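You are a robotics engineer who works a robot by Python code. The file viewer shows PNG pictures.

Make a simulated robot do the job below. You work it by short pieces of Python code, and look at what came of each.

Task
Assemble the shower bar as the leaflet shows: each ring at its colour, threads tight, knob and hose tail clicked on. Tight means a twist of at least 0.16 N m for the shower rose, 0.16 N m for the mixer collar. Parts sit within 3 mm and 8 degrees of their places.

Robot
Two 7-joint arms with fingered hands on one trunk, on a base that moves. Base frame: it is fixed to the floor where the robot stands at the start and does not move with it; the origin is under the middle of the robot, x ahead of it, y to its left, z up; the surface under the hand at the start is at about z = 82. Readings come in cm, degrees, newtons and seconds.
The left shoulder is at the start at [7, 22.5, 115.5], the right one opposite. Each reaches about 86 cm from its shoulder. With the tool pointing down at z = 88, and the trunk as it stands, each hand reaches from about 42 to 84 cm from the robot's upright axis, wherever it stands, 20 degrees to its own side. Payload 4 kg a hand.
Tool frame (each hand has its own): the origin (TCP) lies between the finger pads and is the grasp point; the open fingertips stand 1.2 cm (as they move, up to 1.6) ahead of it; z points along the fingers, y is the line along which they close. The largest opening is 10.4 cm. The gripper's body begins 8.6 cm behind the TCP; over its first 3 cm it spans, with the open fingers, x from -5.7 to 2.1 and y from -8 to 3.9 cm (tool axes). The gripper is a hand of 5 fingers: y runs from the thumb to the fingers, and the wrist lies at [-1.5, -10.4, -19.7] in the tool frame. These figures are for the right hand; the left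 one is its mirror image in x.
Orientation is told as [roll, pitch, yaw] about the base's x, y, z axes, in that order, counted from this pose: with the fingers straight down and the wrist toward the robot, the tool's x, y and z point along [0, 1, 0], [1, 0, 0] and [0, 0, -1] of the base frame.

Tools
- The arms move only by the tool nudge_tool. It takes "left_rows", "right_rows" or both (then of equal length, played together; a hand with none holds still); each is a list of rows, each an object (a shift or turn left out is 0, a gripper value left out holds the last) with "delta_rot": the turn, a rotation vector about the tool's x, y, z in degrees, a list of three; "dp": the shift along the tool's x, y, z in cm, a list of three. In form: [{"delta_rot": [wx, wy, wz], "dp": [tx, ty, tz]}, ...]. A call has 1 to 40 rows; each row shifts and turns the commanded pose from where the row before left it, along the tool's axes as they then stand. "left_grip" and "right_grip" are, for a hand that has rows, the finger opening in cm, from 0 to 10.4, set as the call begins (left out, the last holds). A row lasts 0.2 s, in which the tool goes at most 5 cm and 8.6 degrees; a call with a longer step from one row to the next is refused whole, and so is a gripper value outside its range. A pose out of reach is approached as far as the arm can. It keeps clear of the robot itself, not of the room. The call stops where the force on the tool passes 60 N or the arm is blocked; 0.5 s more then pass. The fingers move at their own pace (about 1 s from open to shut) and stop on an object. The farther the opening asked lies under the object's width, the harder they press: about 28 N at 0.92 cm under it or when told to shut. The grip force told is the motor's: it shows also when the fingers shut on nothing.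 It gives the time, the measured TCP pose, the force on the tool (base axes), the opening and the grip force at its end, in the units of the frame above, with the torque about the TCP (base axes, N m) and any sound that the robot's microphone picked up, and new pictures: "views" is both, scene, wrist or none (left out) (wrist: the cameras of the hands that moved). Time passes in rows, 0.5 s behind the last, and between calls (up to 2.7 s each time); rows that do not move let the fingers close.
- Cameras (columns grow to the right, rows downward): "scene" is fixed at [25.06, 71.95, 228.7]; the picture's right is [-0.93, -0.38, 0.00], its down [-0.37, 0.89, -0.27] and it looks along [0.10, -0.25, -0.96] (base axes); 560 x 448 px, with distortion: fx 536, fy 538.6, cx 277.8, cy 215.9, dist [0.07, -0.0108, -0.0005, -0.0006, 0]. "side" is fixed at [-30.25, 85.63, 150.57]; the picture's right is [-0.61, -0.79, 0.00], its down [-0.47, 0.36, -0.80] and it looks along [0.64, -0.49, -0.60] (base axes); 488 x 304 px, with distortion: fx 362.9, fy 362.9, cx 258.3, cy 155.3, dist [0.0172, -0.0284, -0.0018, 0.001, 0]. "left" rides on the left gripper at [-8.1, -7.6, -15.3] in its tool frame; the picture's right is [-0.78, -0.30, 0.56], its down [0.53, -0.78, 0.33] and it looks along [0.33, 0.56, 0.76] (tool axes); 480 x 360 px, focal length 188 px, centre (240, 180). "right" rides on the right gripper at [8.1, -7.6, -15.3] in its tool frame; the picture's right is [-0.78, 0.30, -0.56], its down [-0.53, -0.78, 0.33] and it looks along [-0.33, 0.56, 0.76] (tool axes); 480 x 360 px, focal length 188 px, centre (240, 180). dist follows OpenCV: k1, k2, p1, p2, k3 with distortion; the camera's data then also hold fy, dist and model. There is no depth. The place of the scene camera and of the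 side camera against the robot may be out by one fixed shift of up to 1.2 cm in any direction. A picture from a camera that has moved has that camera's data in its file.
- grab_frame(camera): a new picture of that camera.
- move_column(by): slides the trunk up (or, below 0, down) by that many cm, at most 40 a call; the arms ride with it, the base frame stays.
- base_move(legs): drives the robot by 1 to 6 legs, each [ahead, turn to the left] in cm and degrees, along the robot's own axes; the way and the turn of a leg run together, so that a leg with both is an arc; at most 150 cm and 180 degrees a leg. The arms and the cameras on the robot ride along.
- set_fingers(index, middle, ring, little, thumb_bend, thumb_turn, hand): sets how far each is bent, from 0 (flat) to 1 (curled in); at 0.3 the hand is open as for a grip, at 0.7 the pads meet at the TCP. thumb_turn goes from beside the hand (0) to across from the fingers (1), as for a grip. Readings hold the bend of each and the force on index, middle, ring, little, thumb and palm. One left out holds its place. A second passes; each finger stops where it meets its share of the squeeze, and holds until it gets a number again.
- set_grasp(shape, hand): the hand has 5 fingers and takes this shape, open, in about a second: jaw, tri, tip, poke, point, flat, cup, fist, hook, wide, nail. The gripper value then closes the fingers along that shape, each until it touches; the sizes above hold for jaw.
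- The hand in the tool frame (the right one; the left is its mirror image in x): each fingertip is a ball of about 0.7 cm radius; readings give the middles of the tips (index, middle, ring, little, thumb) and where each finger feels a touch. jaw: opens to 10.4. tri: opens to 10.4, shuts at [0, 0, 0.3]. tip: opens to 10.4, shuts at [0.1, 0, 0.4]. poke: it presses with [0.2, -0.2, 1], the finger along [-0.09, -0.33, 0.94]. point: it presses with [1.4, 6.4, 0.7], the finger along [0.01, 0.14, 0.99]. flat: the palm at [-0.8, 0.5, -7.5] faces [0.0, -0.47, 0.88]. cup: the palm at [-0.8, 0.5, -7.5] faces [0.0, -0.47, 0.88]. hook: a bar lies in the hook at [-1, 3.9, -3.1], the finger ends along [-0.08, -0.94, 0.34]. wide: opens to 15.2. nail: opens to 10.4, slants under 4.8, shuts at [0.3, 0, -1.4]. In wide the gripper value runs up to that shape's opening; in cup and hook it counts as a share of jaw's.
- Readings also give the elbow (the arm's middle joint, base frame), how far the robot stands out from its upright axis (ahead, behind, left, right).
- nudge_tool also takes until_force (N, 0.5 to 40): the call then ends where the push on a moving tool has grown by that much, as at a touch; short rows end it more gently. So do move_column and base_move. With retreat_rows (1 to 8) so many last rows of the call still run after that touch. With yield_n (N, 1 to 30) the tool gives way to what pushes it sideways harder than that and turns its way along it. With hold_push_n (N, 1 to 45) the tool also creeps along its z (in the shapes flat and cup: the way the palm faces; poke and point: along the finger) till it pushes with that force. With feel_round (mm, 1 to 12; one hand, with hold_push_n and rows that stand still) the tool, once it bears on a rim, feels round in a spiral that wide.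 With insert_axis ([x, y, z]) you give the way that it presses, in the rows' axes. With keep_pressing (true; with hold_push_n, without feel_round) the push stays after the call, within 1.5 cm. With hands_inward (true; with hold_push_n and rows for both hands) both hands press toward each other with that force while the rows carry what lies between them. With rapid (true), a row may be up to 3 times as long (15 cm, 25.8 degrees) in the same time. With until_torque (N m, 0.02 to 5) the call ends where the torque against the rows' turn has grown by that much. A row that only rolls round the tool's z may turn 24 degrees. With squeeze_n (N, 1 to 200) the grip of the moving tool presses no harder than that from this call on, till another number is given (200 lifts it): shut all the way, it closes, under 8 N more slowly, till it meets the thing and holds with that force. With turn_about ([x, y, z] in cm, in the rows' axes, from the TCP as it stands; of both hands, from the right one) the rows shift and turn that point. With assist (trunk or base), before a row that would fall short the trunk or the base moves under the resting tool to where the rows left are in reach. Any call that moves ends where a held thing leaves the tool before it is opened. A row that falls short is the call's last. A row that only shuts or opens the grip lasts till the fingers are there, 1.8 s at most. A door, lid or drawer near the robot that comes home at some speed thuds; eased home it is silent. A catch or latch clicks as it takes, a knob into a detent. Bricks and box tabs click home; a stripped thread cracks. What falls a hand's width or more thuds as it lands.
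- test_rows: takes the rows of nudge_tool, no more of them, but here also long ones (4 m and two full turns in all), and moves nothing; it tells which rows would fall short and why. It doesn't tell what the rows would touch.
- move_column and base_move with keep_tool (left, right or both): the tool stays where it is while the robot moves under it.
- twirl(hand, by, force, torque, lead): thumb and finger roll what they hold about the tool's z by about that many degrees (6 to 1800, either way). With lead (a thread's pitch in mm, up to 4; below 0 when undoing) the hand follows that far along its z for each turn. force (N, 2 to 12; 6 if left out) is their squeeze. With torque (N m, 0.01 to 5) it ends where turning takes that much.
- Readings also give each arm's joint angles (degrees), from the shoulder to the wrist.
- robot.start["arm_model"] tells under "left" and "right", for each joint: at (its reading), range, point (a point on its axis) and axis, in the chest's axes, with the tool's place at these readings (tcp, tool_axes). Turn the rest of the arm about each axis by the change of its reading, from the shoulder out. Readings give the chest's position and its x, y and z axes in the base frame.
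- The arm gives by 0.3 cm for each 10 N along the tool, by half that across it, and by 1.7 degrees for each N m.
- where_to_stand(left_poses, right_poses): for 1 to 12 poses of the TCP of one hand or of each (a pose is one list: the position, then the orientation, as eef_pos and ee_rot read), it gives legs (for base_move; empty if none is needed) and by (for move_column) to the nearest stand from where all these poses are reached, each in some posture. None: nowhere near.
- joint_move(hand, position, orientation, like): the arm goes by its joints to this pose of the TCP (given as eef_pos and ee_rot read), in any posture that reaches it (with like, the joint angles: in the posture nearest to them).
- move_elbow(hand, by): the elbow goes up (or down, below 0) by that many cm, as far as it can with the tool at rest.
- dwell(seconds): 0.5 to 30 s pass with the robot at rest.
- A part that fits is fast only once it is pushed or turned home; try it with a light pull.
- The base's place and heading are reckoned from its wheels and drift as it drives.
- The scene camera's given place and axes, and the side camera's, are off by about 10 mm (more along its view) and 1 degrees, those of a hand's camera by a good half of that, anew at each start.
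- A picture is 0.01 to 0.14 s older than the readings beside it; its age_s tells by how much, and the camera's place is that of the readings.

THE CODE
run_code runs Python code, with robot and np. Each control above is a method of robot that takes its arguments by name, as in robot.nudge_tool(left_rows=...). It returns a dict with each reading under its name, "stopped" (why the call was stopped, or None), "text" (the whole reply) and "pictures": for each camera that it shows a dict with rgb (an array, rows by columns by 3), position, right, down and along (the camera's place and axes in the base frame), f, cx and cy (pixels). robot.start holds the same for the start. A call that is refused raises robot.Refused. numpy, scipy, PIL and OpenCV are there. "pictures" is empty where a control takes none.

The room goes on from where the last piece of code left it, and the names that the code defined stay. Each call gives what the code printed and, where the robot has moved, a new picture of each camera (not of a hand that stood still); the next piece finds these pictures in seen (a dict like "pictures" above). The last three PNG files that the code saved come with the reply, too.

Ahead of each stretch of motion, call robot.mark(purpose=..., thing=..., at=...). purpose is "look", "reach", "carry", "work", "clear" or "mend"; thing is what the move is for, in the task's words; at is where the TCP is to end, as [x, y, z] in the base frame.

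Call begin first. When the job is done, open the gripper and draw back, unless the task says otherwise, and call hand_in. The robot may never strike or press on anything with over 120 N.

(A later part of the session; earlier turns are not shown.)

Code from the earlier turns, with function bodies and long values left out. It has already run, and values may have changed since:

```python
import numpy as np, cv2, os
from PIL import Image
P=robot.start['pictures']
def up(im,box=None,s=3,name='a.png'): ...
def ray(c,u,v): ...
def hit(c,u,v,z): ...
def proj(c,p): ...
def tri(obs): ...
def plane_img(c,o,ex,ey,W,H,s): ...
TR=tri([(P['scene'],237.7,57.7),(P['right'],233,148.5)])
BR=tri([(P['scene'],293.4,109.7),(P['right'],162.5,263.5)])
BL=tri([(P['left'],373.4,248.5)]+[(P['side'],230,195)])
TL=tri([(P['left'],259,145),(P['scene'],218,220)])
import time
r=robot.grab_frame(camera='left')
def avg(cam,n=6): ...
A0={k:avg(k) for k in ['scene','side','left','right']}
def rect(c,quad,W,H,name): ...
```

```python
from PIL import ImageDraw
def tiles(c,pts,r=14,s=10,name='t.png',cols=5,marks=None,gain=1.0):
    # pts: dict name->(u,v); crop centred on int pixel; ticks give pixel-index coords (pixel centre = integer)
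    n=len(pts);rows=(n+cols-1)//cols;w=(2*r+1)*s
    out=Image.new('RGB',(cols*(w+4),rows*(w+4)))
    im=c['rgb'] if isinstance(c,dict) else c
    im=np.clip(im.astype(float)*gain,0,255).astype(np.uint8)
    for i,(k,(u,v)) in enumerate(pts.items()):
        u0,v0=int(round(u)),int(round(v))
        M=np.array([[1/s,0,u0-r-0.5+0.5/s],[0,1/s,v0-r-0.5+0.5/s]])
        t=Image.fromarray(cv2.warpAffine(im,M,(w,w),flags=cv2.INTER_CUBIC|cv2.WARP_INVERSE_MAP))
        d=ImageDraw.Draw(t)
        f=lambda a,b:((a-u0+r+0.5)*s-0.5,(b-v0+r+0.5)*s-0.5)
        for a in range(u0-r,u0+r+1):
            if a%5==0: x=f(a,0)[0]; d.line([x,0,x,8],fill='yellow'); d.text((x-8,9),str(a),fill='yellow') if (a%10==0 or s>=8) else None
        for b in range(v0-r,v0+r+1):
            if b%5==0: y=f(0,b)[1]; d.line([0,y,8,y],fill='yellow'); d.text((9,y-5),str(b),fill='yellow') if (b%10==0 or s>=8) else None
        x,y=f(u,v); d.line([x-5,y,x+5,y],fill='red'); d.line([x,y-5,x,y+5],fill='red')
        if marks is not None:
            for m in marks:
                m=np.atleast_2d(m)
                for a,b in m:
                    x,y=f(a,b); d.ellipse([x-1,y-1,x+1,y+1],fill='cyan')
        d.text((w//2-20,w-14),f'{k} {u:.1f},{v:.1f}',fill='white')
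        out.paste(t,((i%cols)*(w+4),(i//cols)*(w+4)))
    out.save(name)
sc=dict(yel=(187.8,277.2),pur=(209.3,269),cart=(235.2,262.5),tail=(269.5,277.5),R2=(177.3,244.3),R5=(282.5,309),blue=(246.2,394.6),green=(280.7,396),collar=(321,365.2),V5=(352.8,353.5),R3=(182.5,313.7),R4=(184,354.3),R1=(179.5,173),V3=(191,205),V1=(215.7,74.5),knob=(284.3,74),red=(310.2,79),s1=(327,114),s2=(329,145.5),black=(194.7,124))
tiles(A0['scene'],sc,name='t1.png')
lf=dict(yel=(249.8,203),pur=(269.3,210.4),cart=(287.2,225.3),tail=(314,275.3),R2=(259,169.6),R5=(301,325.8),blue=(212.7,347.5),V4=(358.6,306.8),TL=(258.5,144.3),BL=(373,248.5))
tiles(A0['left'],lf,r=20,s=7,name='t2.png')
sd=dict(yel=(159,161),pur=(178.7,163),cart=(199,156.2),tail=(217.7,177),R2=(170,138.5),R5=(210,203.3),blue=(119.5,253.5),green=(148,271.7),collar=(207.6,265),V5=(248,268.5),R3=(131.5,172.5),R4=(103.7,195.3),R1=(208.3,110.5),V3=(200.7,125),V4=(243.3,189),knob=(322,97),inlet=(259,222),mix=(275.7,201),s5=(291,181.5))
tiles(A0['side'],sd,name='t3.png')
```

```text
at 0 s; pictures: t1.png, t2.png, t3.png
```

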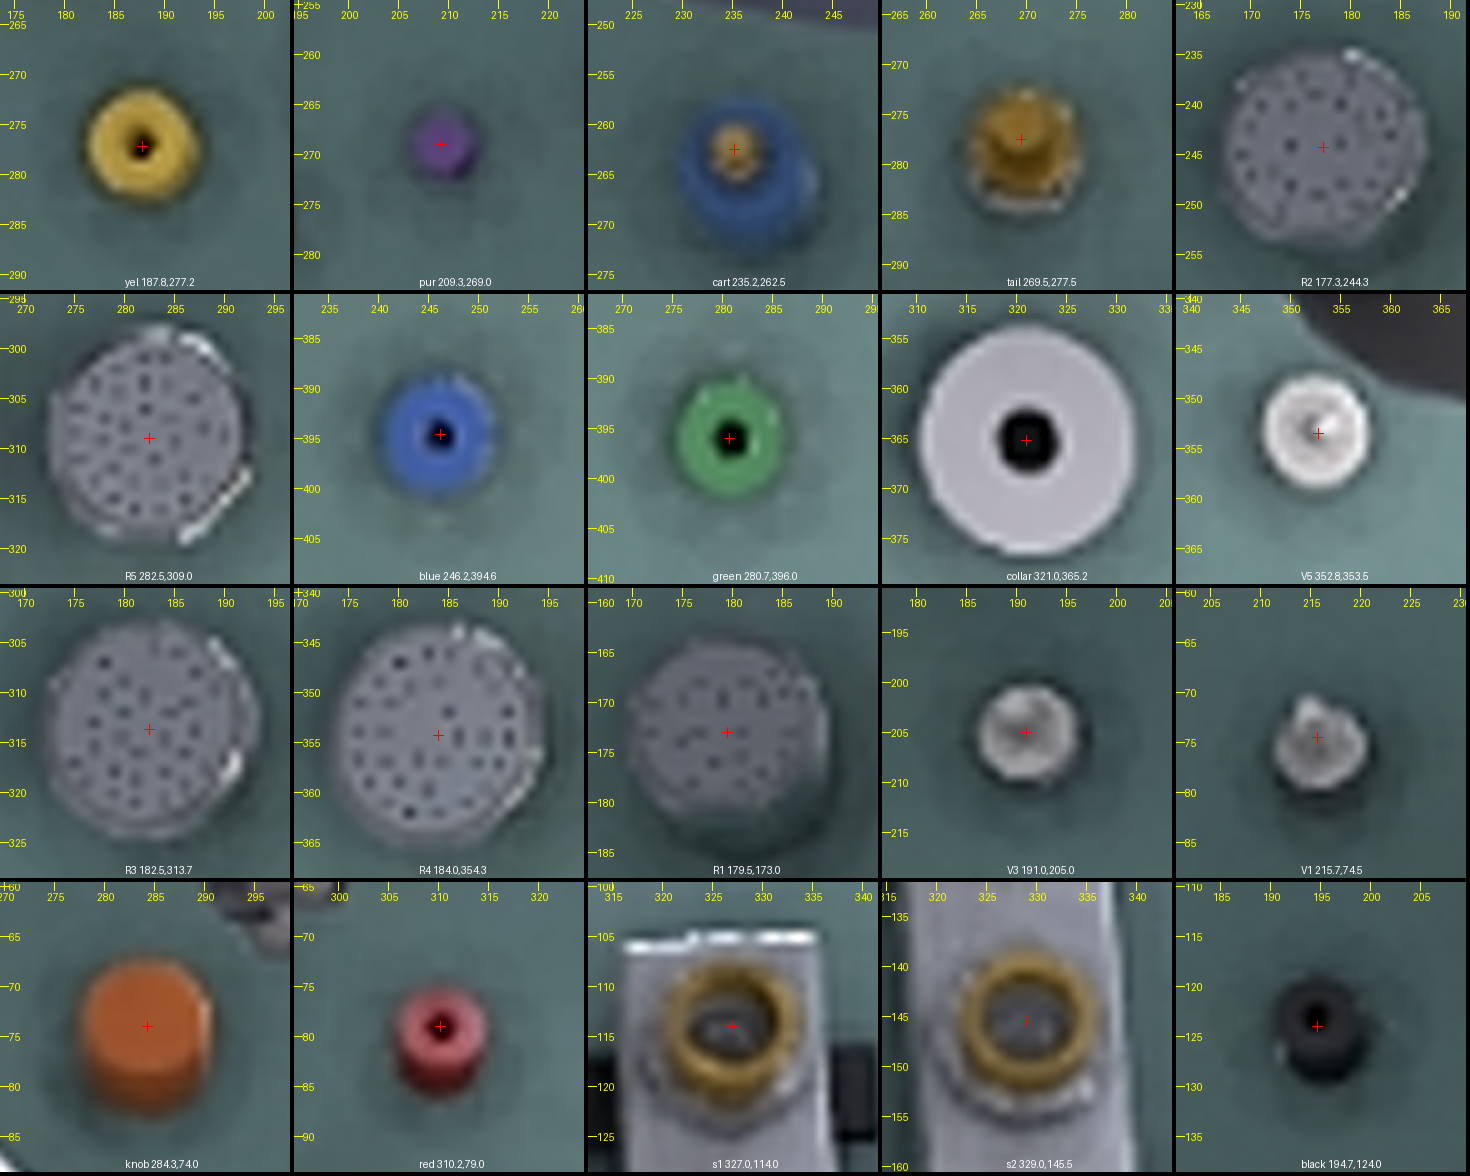

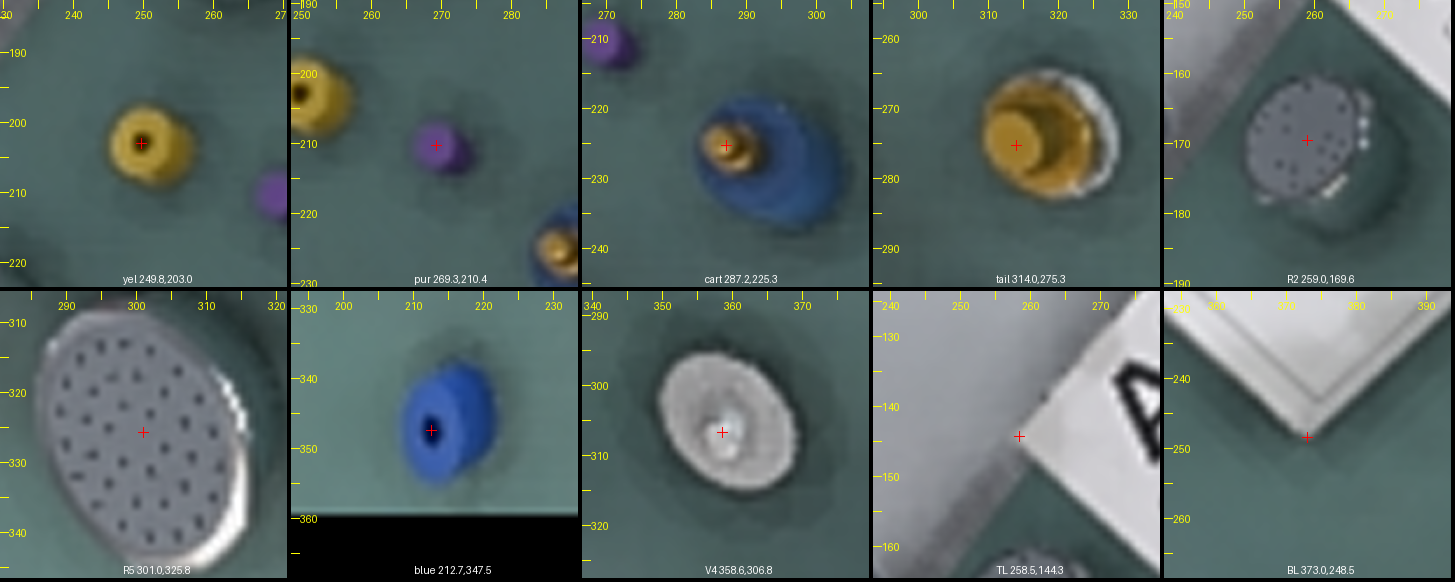

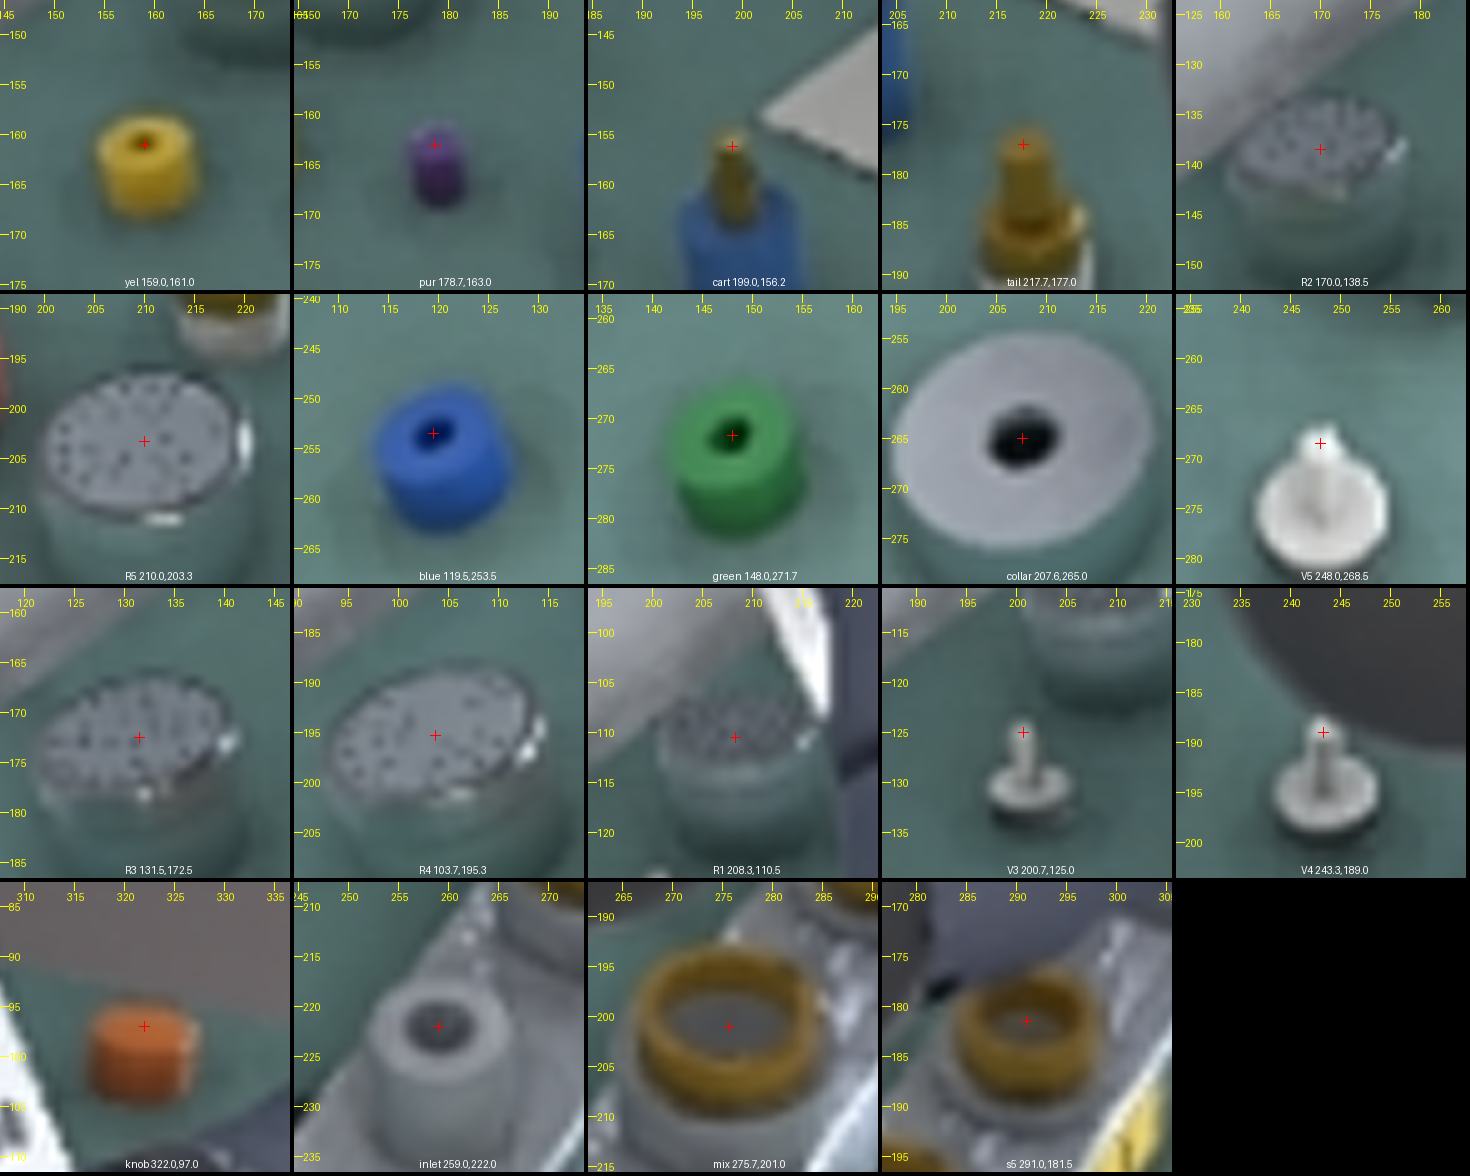

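```python
rt=dict(V1=(214,213),knob=(213,250.5),red=(204,289),s1=(131.6,333),TR=(232.5,148),BR=(162,263.3),g12=(95.2,181),g02=(110,123),g22=(86.5,224),g32=(77.6,255),tabFR=(230,129),tabNR=(237,342),barFR=(158,304),barNR=(154,345),s2=(43,354))
tiles(A0['right'],rt,r=20,s=7,name='t1.png',gain=1.3)
up(A0['scene']['rgb'],(200,0,360,130),9,'t2.png')
up(A0['scene']['rgb'],(200,130,360,280),9,'t3.png')
```

```text
at 0 s; pictures: t1.png, t2.png, t3.png
```

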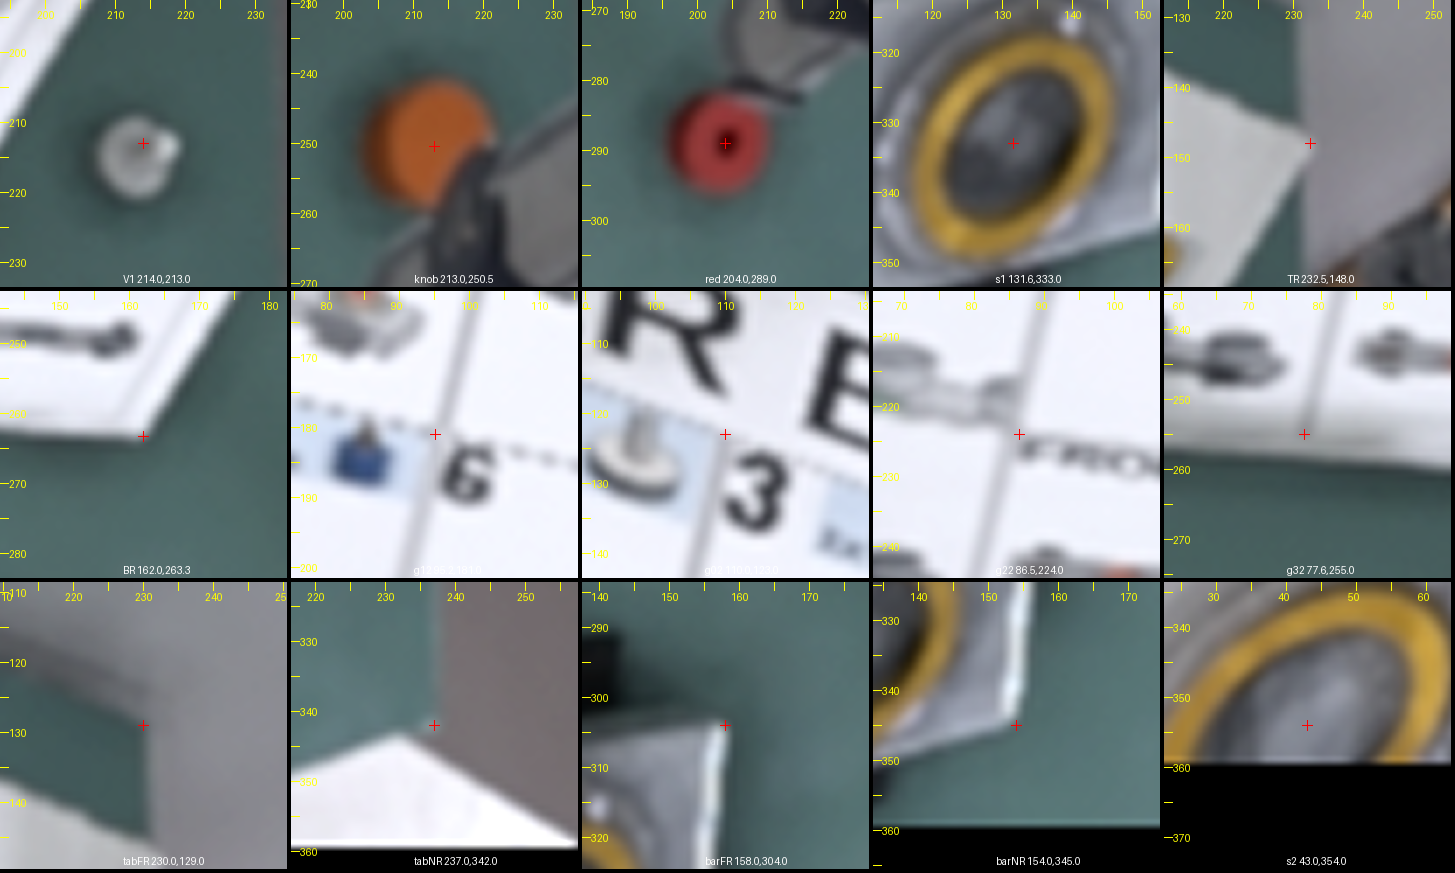

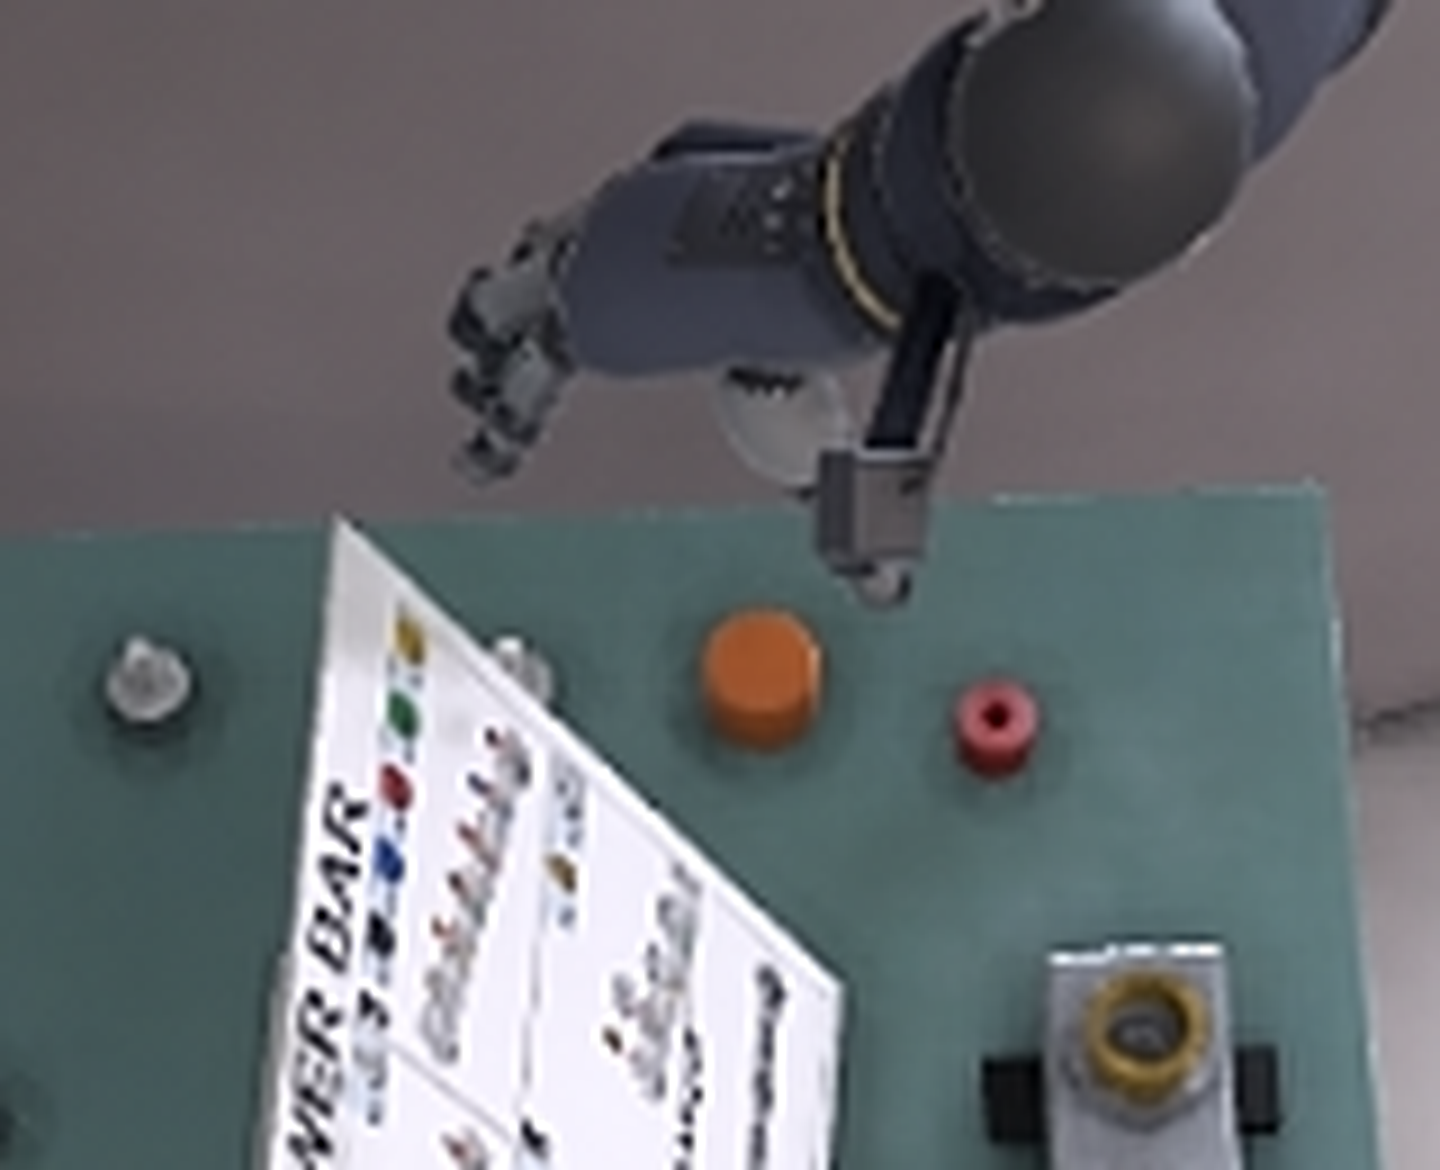

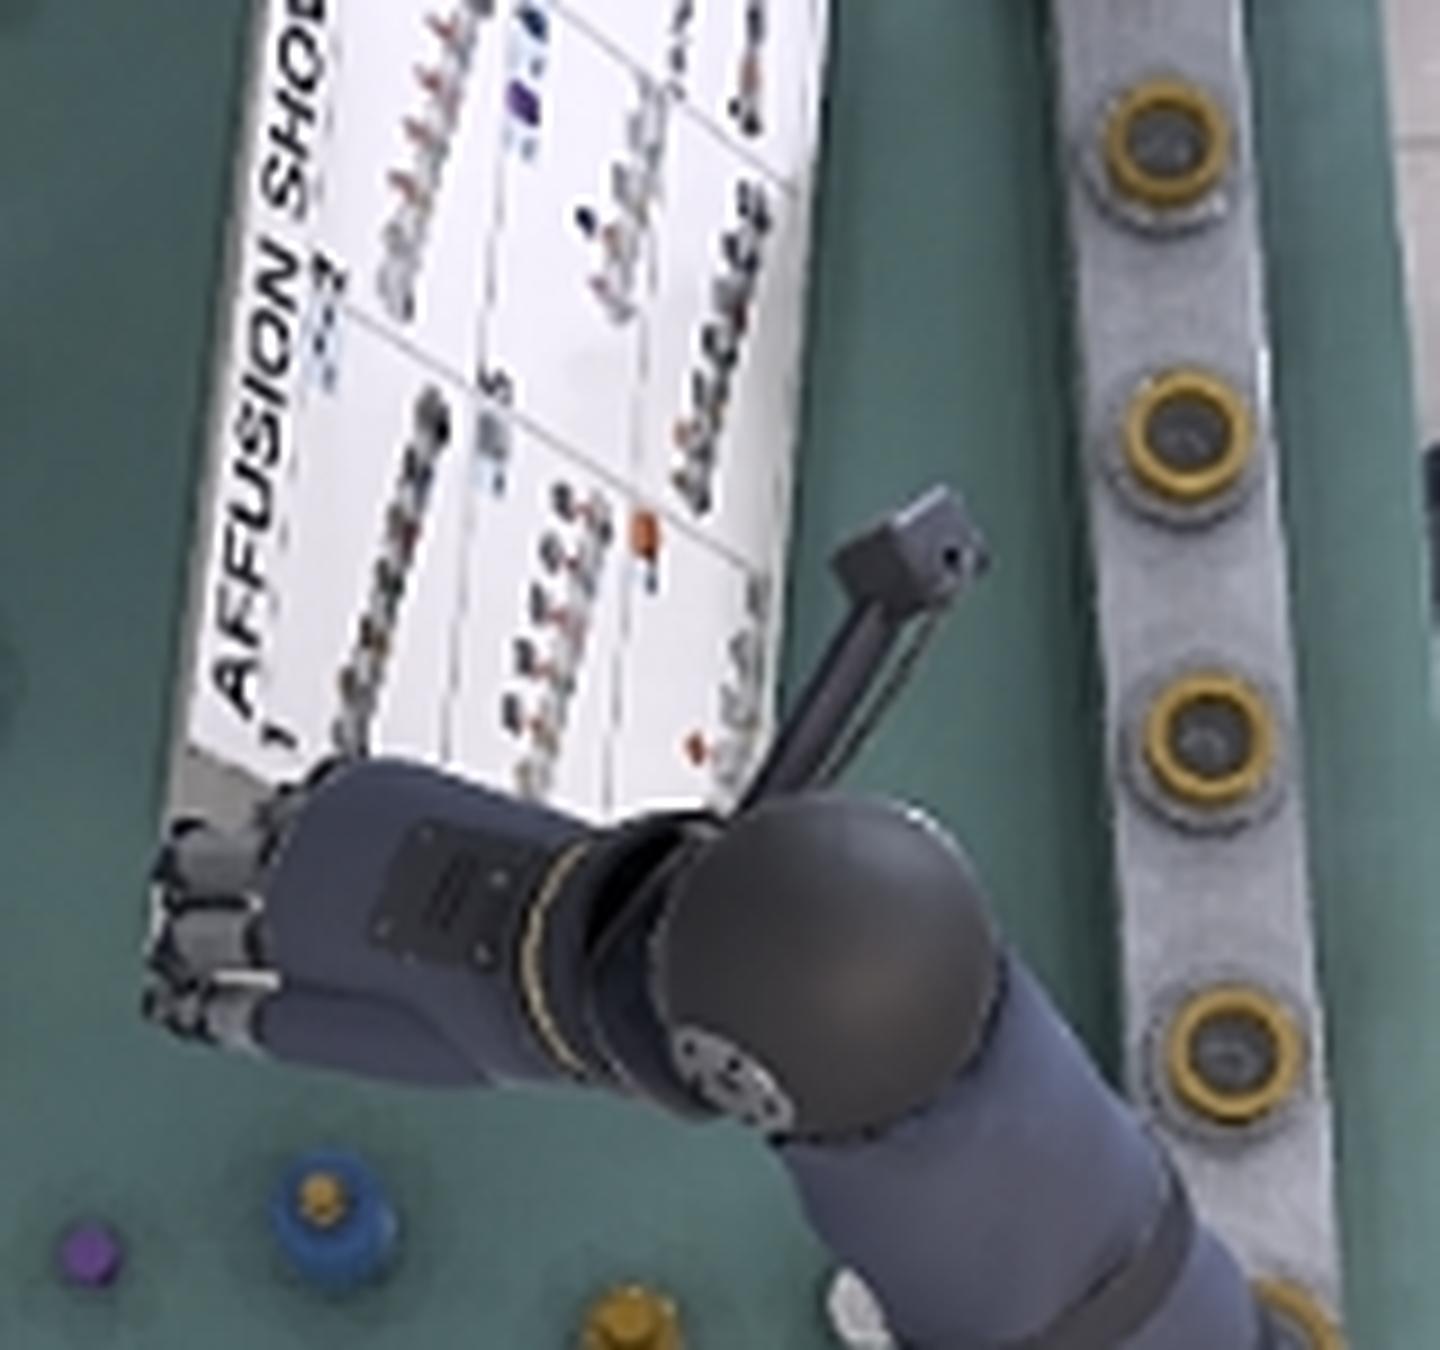

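```python
from scipy.optimize import least_squares
from scipy.spatial.transform import Rotation as Rot
def adj(c,d):
    # d: shift (cm) and rotvec (deg) in the camera's own axes
    Rc=np.stack([c['right'],c['down'],c['along']],1)
    U,_,Vt=np.linalg.svd(Rc);Rc=U@Vt
    Rn=Rc@Rot.from_rotvec(np.radians(d[3:6])).as_matrix()
    e=dict(c);e['position']=np.array(c['position'])+Rc@d[:3];e['right'],e['down'],e['along']=Rn.T
    return e
sc.update(tail=(269.3,276.3),knob=(284.2,73.0),s1=(326.8,113.4),s2=(328.9,145.3),black=(194.6,123.2),R1=(179.4,172),V3=(190.3,202.8),V1=(214.8,71.6),V5=(353.0,353.2),
  TR=(237.3,56.6),BR=(293.3,109.2),TL=(220.3,212.6),V2=(256.3,71.4),tabNR=(346.6,53.3),barFR=(316,105.7),barNR=(335.5,104.5),s3=(331.4,177.6),s4=(333.9,211.6),s5=(336.4,246.5),
  wr=(322.1,14.5),wl=(291.7,237.1),thr=(297.7,63.8),ixr=(253.6,49.6),g12=(257.4,126.6),g11=(253.2,173.5),g21=(270.7,185.3),g22=(273.4,138.5))
rt.pop('V1',None); rt.update(V2=(217.3,213.5),knob=(213.3,250.3),red=(204.2,288.7),g12=(96.3,180.8),g22=(85.3,223.5),tabNR=(237.5,343),barFR=(158.3,303.3),barNR=(154.3,344.7))
rt.pop('s2',None)
lf.update(tail=(313.4,274.8),R5=(300.5,326.5),V4=(358.8,308),g11=(385.8,119.8),g21=(412.6,158.6),g12=(466.2,36.7))
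sd.update(R5=(209.9,203),mix=(275.5,199.5),s5=(291,180.8),R1=(208.3,109.7),R2=(169.7,138.2),R3=(131.2,172.2),R4=(103.3,195.1),ell=(257.5,165.3),thr=(323.3,39))
OBS=[]
for cam,dd in dict(scene=sc,side=sd,left=lf,right=rt).items():
    for k,uv in dd.items(): OBS.append((cam,A0[cam],k,np.array(uv),0.5 if k not in('thr','ixr','ell','wr','wl','V5','V4') else 1.0))
FIX=dict(wr=(44.26,-1.08,131.39),wl=(32.01,47.47,131.66),thr=(48.81,0.43,111.53),ixr=(60.45,0.97,111.39),ell=(10.22,54.95,110.79))
GROUPS=[['yel','blue','green','red','black'],['R1','R2','R3','R4','R5'],['V1','V2','V3','V4','V5'],['s1','s2','s3','s4','s5'],['barFR','barNR']]
ZP={'tabNR':(82,0.7),'tabFR':(82,0.7),'BL':(82.3,0.7),'BR':(82.3,0.7),'inlet':(89,3),'mix':(89,3),'g02':(100,10),'g32':(84,5)}
def BA(OBS,init=None,verbose=True):
    names=sorted({o[2] for o in OBS}-set(FIX));cams=['scene','side','left','right']
    x0=np.zeros(24+3*len(names))
    for i,k in enumerate(names):
        if init and k in init: x0[24+3*i:27+3*i]=init[k]
        else:
            o=[o for o in OBS if o[2]==k][0]; x0[24+3*i:27+3*i]=hit(o[1],*o[3],86)
    def un(x): return {c:x[6*i:6*i+6] for i,c in enumerate(cams)},{**{k:x[24+3*i:27+3*i] for i,k in enumerate(names)},**{k:np.array(v) for k,v in FIX.items()}}
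    def f(x):
        D,X=un(x);r=[];cache={}
        for cam,c,k,uv,s in OBS:
            if id(c) not in cache: cache[id(c)]=adj(c,D[cam])
            r+=list((proj(cache[id(c)],X[k])-uv)/s)
        for c in cams: r+=list(D[c]/(np.array([1.2,1.2,1.8,1,1,1]) if c in('scene','side') else np.array([.4,.4,.6,.6,.6,.6])))
        for g in GROUPS:
            g=[k for k in g if k in X];m=np.mean([X[k][2] for k in g]);r+=[(X[k][2]-m)/0.03 for k in g]
        for k,(z,s) in ZP.items():
            if k in X: r.append((X[k][2]-z)/s)
        return np.array(r)
    s=least_squares(f,x0,loss='soft_l1',f_scale=2)
    D,X=un(s.x)
    if verbose:
        for c in cams: print(c,D[c].round(2))
        for k in X: print(k,X[k].round(2),[(o[0],(proj(adj(o[1],D[o[0]]),X[k])-o[3]).round(1).tolist()) for o in OBS if o[2]==k])
    return D,X
D,X=BA(OBS)
```

```text
scene [ 0.27 -0.9  -1.73  0.94 -0.    0.01]
side [ 0.42  0.18 -0.11  0.41 -0.56 -0.03]
left [-0.42  0.22  1.01 -0.3  -0.08 -0.22]
right [ 0.36  0.36 -0.19  0.    0.2  -0.71]
BL [37.32 37.86 82.3 ] [('left', [-0.0, -0.0])]
BR [50.15 -2.22 82.08] [('scene', [-0.2, -0.1]), ('right', [-0.1, 0.1])]
R1 [72.15 30.79 86.41] [('scene', [-0.1, 0.2]), ('side', [0.2, -0.2])]
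R2 [63.65 50.12 86.41] [('scene', [0.0, 0.0]), ('side', [0.1, -0.2]), ('left', [-0.1, 0.1])]
R3 [54.29 66.54 86.41] [('scene', [0.1, -0.2]), ('side', [-0.2, 0.1])]
R4 [49.51 75.79 86.41] [('scene', [-0.1, 0.1]), ('side', [0.2, 0.1])]
R5 [30.17 55.35 86.42] [('scene', [0.2, -0.3]), ('side', [-0.1, 0.3]), ('left', [-0.1, -0.1])]
TL [ 51.7   42.46 108.12] [('scene', [-0.0, -0.1]), ('left', [-0.0, 0.1])]
TR [ 64.68   2.35 107.91] [('scene', [0.0, 0.3]), ('right', [0.2, -0.0])]
V1 [76.2  -2.96 85.65] [('scene', [-0.0, -0.0])]
V2 [64.6  -7.93 85.65] [('scene', [0.0, -0.2]), ('right', [-0.2, -0.0])]
V3 [65.63 37.76 85.65] [('scene', [-0.1, 0.0]), ('side', [0.1, 0.1])]
V4 [30.18 44.91 85.65] [('side', [0.4, -0.2]), ('left', [-0.2, 0.1])]
V5 [ 8.93 58.79 85.65] [('scene', [0.1, -0.2]), ('side', [-0.2, 0.1])]
barFR [43.79 -4.37 85.13] [('scene', [-0.3, -0.2]), ('right', [-0.1, 0.2])]
barNR [38.3  -6.91 85.13] [('scene', [0.3, 0.1]), ('right', [0.0, -0.1])]
black [75.34 14.27 83.99] [('scene', [0.0, 0.0])]
blue [30.8  78.87 83.99] [('scene', [-0.1, 0.2]), ('side', [0.2, -0.0]), ('left', [0.1, -0.0])]
cart [46.48 49.01 88.7 ] [('scene', [0.3, -0.3]), ('side', [-0.1, 0.2]), ('left', [-0.2, -0.1])]
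collar [15.54 64.8  84.7 ] [('scene', [-0.0, 0.0]), ('side', [0.1, -0.0])]
g02 [ 61.76  17.38 100.  ] [('right', [0.0, -0.0])]
g11 [50.19 27.17 98.31] [('scene', [-0.1, 0.2]), ('left', [0.1, -0.1])]
g12 [54.55 14.15 97.95] [('scene', [-0.3, -0.1]), ('left', [-0.0, -0.1]), ('right', [-0.1, 0.2])]
g21 [45.55 26.4  92.31] [('scene', [0.0, -0.1]), ('left', [-0.0, 0.0])]
g22 [50.27 12.8  91.04] [('scene', [0.4, 0.1]), ('right', [0.0, -0.2])]
g32 [46.24 11.52 84.  ] [('right', [0.0, -0.0])]
green [22.37 75.73 83.99] [('scene', [0.2, -0.0]), ('side', [-0.2, -0.1])]
inlet [15.59 50.77 89.  ] [('side', [-0.0, -0.0])]
knob [ 56.69 -11.15  84.51] [('scene', [0.1, 0.3]), ('side', [0.0, -0.0]), ('right', [0.2, -0.1])]
mix [19.09 43.05 89.  ] [('side', [-0.0, -0.0])]
pur [53.13 52.76 84.05] [('scene', [0.0, 0.0]), ('side', [-0.2, -0.1]), ('left', [0.2, 0.0])]
red [ 48.77 -12.64  83.99] [('scene', [-0.1, -0.1]), ('right', [-0.1, 0.1])]
s1 [39.47 -1.7  88.05] [('scene', [0.0, -0.0]), ('right', [-0.0, -0.0])]
s2 [35.33  7.46 88.05] [('scene', [-0.0, 0.0])]
s3 [31.17 16.4  88.05] [('scene', [-0.0, -0.0])]
s4 [26.99 25.5  88.05] [('scene', [0.0, 0.0])]
s5 [22.91 34.55 88.05] [('scene', [-0.2, 0.1]), ('side', [0.2, -0.0])]
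tabFR [95.13 -1.57 82.  ] [('right', [0.0, 0.0])]
tabNR [ 41.62 -26.24  82.2 ] [('scene', [0.1, 0.3]), ('right', [0.2, -0.1])]
tail [36.72 48.85 87.41] [('scene', [0.0, -0.1]), ('side', [-0.0, 0.0]), ('left', [-0.0, 0.0])]
yel [57.73 57.03 83.99] [('scene', [-0.2, -0.1]), ('side', [-0.2, -0.1]), ('left', [0.3, 0.3])]
wr [ 44.26  -1.08 131.39] [('scene', [0.8, -1.5])]
wl [ 32.01  47.47 131.66] [('scene', [-0.2, 0.7])]
thr [ 48.81   0.43 111.53] [('scene', [-0.4, -0.1]), ('side', [-1.1, 0.5])]
ixr [ 60.45   0.97 111.39] [('scene', [0.2, 0.6])]
ell [ 10.22  54.95 110.79] [('side', [0.4, -0.2])]
at 0 s; pictures: none, as the robot has not moved
```

```python
AM=robot.start['arm_model']
R0=np.array([[0,1,0],[1,0,0],[0,0,-1.]]).T
def rpy2R(r): return Rot.from_euler('xyz',r,degrees=True).as_matrix()@R0
def R2rpy(R): return Rot.from_matrix(R@R0.T).as_euler('xyz',degrees=True)
def rod(a,t):
    K=np.array([[0,-a[2],a[1]],[a[2],0,-a[0]],[-a[1],a[0],0]]);return np.eye(3)+np.sin(t)*K+(1-np.cos(t))*K@K
MM={h:dict(at=np.array(AM[h]['at']),pt=np.array(AM[h]['point']),ax=np.array([np.array(a)/np.linalg.norm(a) for a in AM[h]['axis']]),tcp=np.array(AM[h]['tcp']),R=np.array(AM[h]['tool_axes']).T,rng=np.array(AM[h]['range'])) for h in AM}
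def fk(h,q):
    m=MM[h];R=np.eye(3);t=np.zeros(3);pts=[];axs=[]
    for i in range(7):
        pts.append(R@m['pt'][i]+t);axs.append(R@m['ax'][i])
        Ri=rod(m['ax'][i],np.radians(q[i]-m['at'][i]));t=R@(m['pt'][i]-Ri@m['pt'][i])+t;R=R@Ri
    return R@m['tcp']+t,R@m['R'],np.array(pts),np.array(axs)
def ik(h,p,R,q0,elb=None,n=60):
    q=np.array(q0,float);m=MM[h]
    for it in range(n):
        pp,RR,pts,axs=fk(h,q)
        e=np.r_[p-pp,20*Rot.from_matrix(R@RR.T).as_rotvec()]
        J=np.r_[np.cross(axs,pp-pts).T,20*axs.T]
        Ji=J.T@np.linalg.inv(J@J.T+0.5*np.eye(6));dq=Ji@e
        dn=0
        if elb is not None:
            Je=np.zeros((3,7));Je[:,:3]=np.cross(axs[:3],pts[3]-pts[:3]).T
            nv=np.linalg.svd(J)[2][-1];g=Je@nv;dn=g@(elb-pts[3])/(g@g+30);dq+=nv*np.clip(dn,-.15,.15)
        s=np.abs(dq).max();dq*=min(1,0.3/(s+1e-9));q=np.clip(q+np.degrees(dq),m['rng'][:,0],m['rng'][:,1])
        if np.linalg.norm(e)<0.02 and abs(dn)<0.005:break
    return q,np.linalg.norm(e)
for h in MM:
    p,R,pts,axs=fk(h,np.zeros(7));print(h,p.round(1),R.round(2),pts.round(1),axs.round(2),sep='\n')
u=X['s5']-X['s1'];u[2]=0;u/=np.linalg.norm(u);EB=u;EA=np.array([u[1],-u[0],0]);TH=np.degrees(np.arctan2(EA[1],EA[0]));print(TH)
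for k in X: print(k,round(X[k]@EA,1),round(X[k]@EB,1),X[k][2].round(1),end=' | ')
print()
print(robot.where_to_stand(left_poses=[[22.9,34.5,90,0,0,24],[49.5,75.8,85,0,0,24],[35.3,7.5,90,0,0,-10]],right_poses=[[39.5,-1.7,90,0,0,24],[76,-3,85,0,0,24]])['text'])
up(A0['scene']['rgb'],(330,0,560,360),4,'t1.png')
up(A0['side']['rgb'],(244,0,488,304),4,'t2.png')
```

```text
left
[  3.5  21.  -86. ]
[[ 0.   0.8 -0.6]
 [ 1.  -0.   0. ]
 [ 0.  -0.6 -0.8]]
[[  7.   15.5   0. ]
 [  7.   22.5   0. ]
 [  7.   22.5  -9.9]
 [  9.   22.5 -33. ]
 [  7.   22.5 -42.9]
 [  7.   22.5 -64. ]
 [  7.   22.5 -69.5]]
[[ 0. -1. -0.]
 [ 1. -0.  0.]
 [-0. -0.  1.]
 [-0. -1. -0.]
 [-0. -0.  1.]
 [-0. -1. -0.]
 [-0. -0.  1.]]
right
[  3.5 -21.  -86. ]
[[-0.   0.8 -0.6]
 [ 1.   0.   0. ]
 [ 0.  -0.6 -0.8]]
[[  7.  -15.5   0. ]
 [  7.  -22.5  -0. ]
 [  7.  -22.5  -9.9]
 [  9.  -22.5 -33. ]
 [  7.  -22.5 -42.9]
 [  7.  -22.5 -64. ]
 [  7.  -22.5 -69.5]]
[[ 0. -1. -0.]
 [-1.  0. -0.]
 [ 0.  0. -1.]
 [ 0. -1. -0.]
 [ 0.  0. -1.]
 [ 0. -1. -0.]
 [ 0.  0. -1.]]
24.554202401093853
BL 49.7 18.9 82.3 | BR 44.7 -22.9 82.1 | R1 78.4 -2.0 86.4 | R2 78.7 19.1 86.4 | R3 77.0 38.0 86.4 | R4 76.5 48.4 86.4 | R5 50.4 37.8 86.4 | TL 64.7 17.1 108.1 | TR 59.8 -24.7 107.9 | V1 68.1 -34.4 85.6 | V2 55.5 -34.1 85.6 | V3 75.4 7.1 85.6 | V4 46.1 28.3 85.6 | V5 32.6 49.8 85.6 | barFR 38.0 -22.2 85.1 | barNR 32.0 -22.2 85.1 | black 74.5 -18.3 84.0 | blue 60.8 58.9 84.0 | cart 62.6 25.3 88.7 | collar 41.1 52.5 84.7 | g02 63.4 -9.9 100.0 | g11 56.9 3.9 98.3 | g12 55.5 -9.8 97.9 | g21 52.4 5.1 92.3 | g22 51.0 -9.2 91.0 | g32 46.8 -8.7 84.0 | green 51.8 59.6 84.0 | inlet 35.3 39.7 89.0 | knob 46.9 -33.7 84.5 | mix 35.2 31.2 89.0 | pur 70.2 25.9 84.0 | red 39.1 -31.8 84.0 | s1 35.2 -18.0 88.0 | s2 35.2 -7.9 88.0 | s3 35.2 2.0 88.0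 | s4 35.1 12.0 88.0 | s5 35.2 21.9 88.0 | tabFR 85.9 -41.0 82.0 | tabNR 27.0 -41.2 82.2 | tail 53.7 29.2 87.4 | yel 76.2 27.9 84.0 | wr 39.8 -19.4 131.4 | wl 48.8 29.9 131.7 | thr 44.6 -19.9 111.5 | ixr 55.4 -24.2 111.4 | ell 32.1 45.7 110.8 | 
legs: [[0.0, 33.7], [27.04, 0.0], [0.0, -33.7]]
by: 20.0
at 0 s; pictures: scene, side, t1.png, t2.png
```

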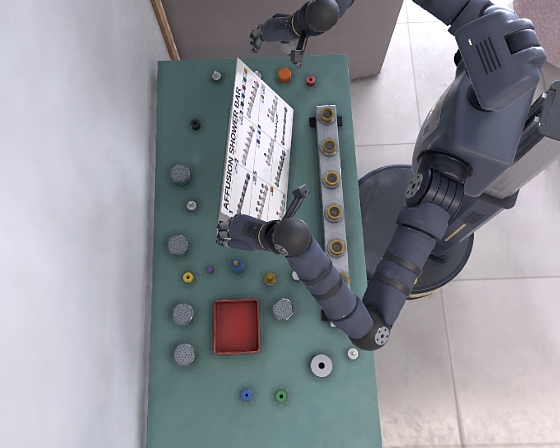

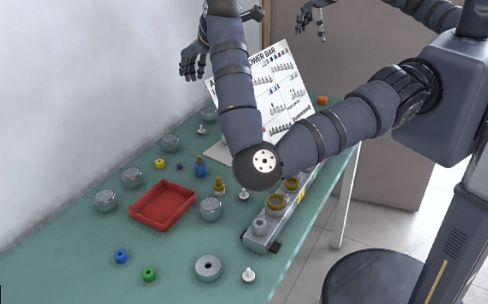

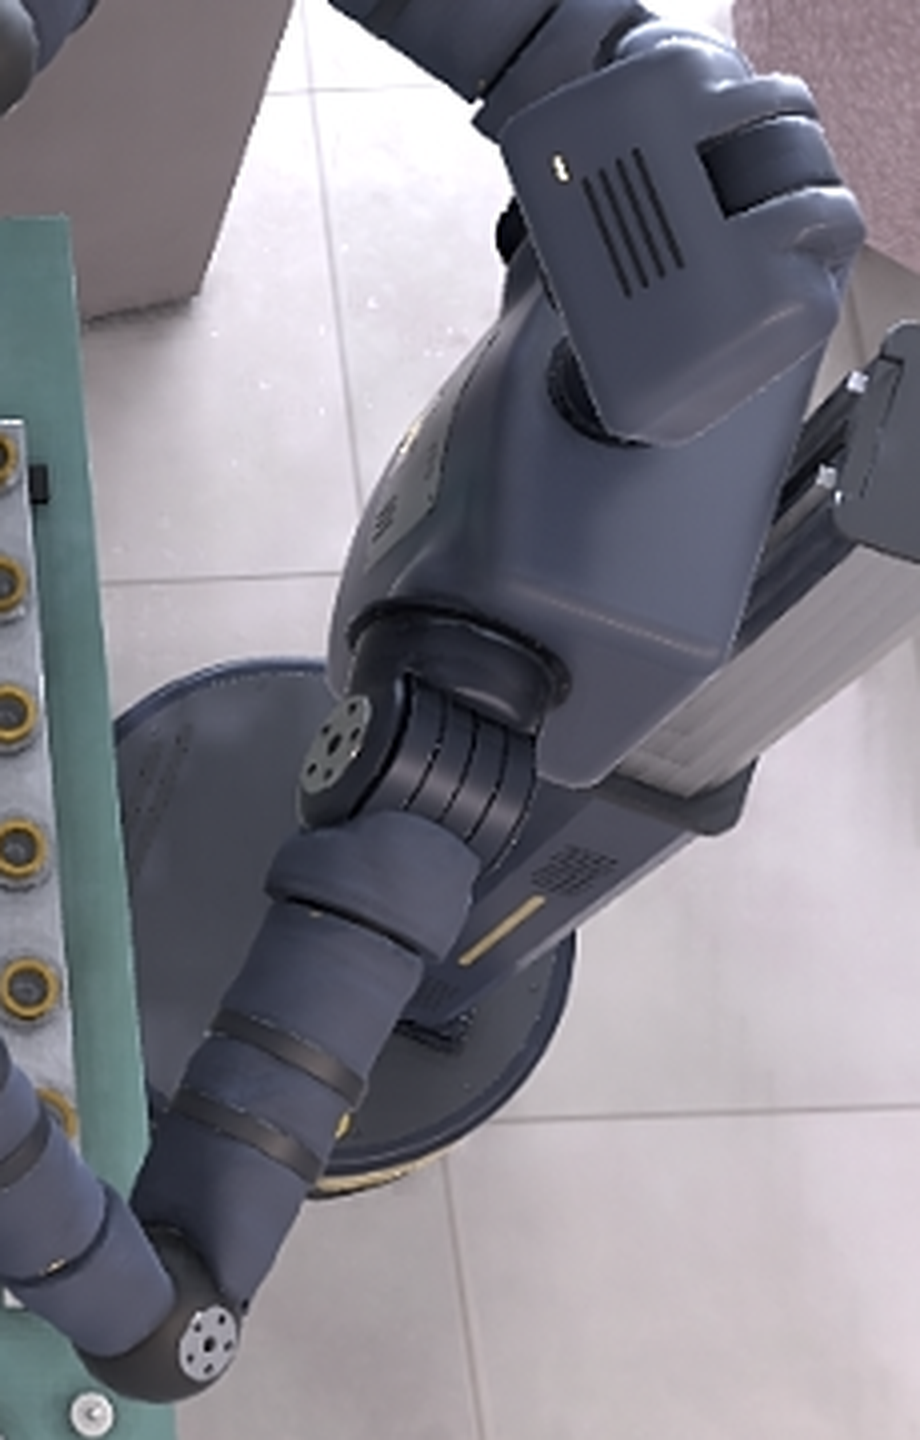

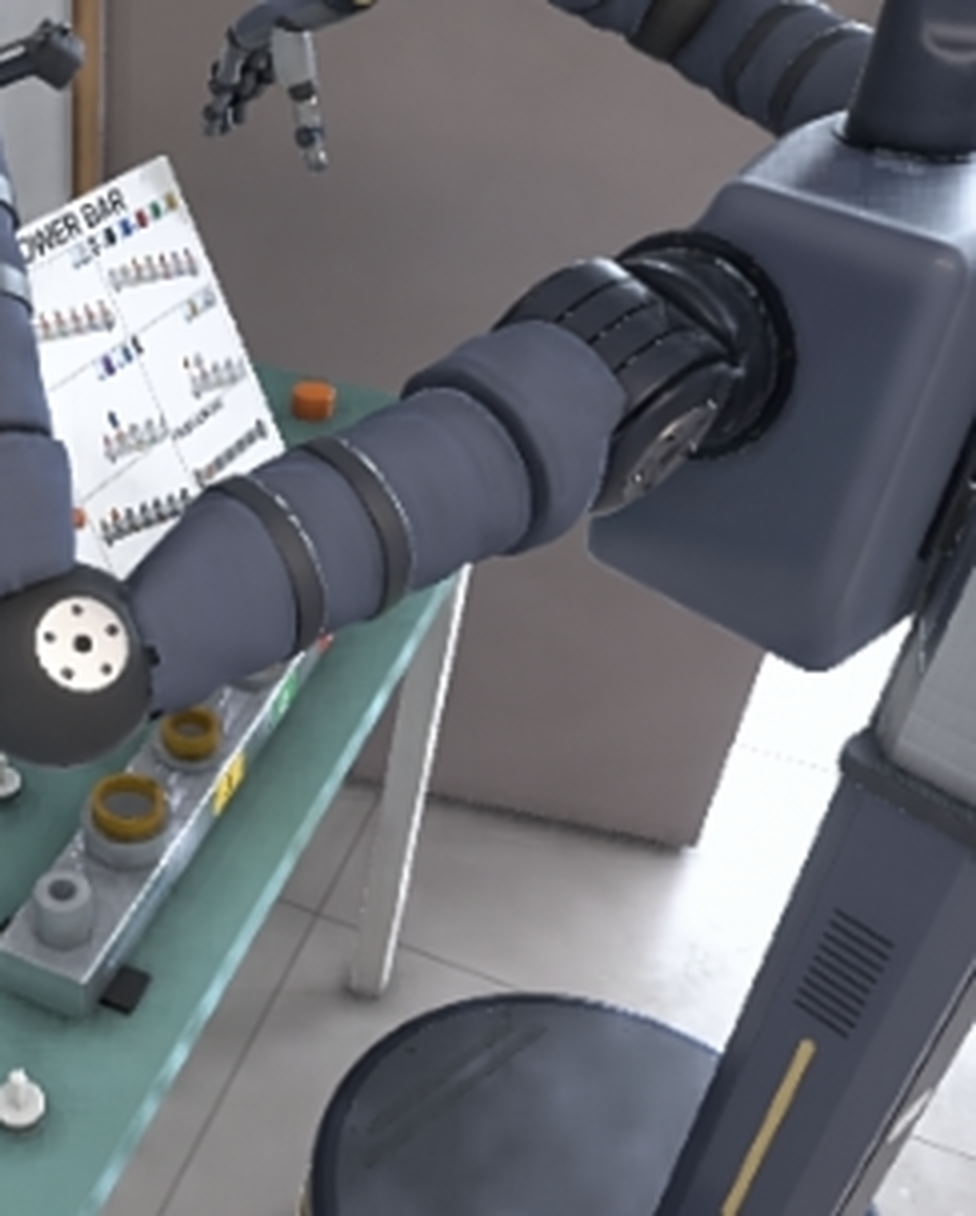

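```python
C0={k:adj(A0[k],D[k]) for k in A0}
ab=lambda p:np.array([p@EA,p@EB,p[2]])
def W(a,b,z=None):
    if z is None: z=a[2];b=a[1];a=a[0]
    return a*EA+b*EB+np.array([0,0,z])
for uv in [(351,80),(379,74)]: print('cab',ab(hit(C0['scene'],*uv,0)).round(1))
for uv in [(335,196),(418,211)]: print('cab',ab(hit(C0['side'],*uv,0)).round(1))
print('leg',ab(hit(C0['side'],336,248,0)).round(1))
for uv in [(158,61),(153,250),(147,440)]: print('far edge',ab(hit(C0['scene'],*uv,82)).round(1))
for uv in [(202,153),(229,165)]: print('stand plate',ab(hit(C0['side'],*uv,82.2)).round(1))
print(ab(hit(C0['scene'],231,106,82.2)).round(1), ab(hit(C0['left'],299,186.5,82.2)).round(1))
print('post',ab(hit(C0['side'],226,143,82.3)).round(1))
print('tray',[ab(hit(C0['scene'],*uv,84.5)).round(1) for uv in [(213,300),(258,298),(260,352),(214,354)]])
print('chest',ab(tri([(C0['scene'],330+330/4,620/4),(C0['side'],244+590/4,545/4)])[0]))
print(tri([(C0['scene'],330+580/4,785/4),(C0['side'],244+818/4,668/4)]))
print('wood',ab(tri([(C0['scene'],174,55),(C0['right'],236,172)])[0]),ab(hit(C0['scene'],176,59,0)))
up(A0['right']['rgb'],None,3,'t1.png')
up(A0['scene']['rgb'],(60,0,420,120),4,'t2.png')
```

```text
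cab [ 11.8 -79.8  -0. ]
cab [ -1.9 -82.4   0. ]
cab [ 44.9 -74.2   0. ]
cab [ -1.2 -84.5   0. ]
leg [ 31.6 -36.6   0. ]
far edge [ 86.1 -40.9  82. ]
far edge [86.3 19.4 82. ]
far edge [86.2 68.5 82. ]
stand plate [68.6 16.4 82.2]
stand plate [57.7 17.7 82.2]
[ 63.6 -24.6  82.2] [68.7 16.8 82.2]
post [64.8  8.1 82.3]
tray [array([69.2, 34.5, 84.5]), array([57. , 34.5, 84.5]), array([56.9, 48.5, 84.5]), array([69. , 48.5, 84.5])]
chest [14.71121637 -0.32969816 95.74389984]
(array([-4.80443993, 11.85672966, 99.1991972 ]), [array([-1.3,  0.5]), array([ 1.6, -0.3])])
wood [ 87.4715153  -64.42489267  49.54750917] [ 9.60658134e+01 -9.43844925e+01  2.84217094e-14]
at 0 s; pictures: t1.png, t2.png
```

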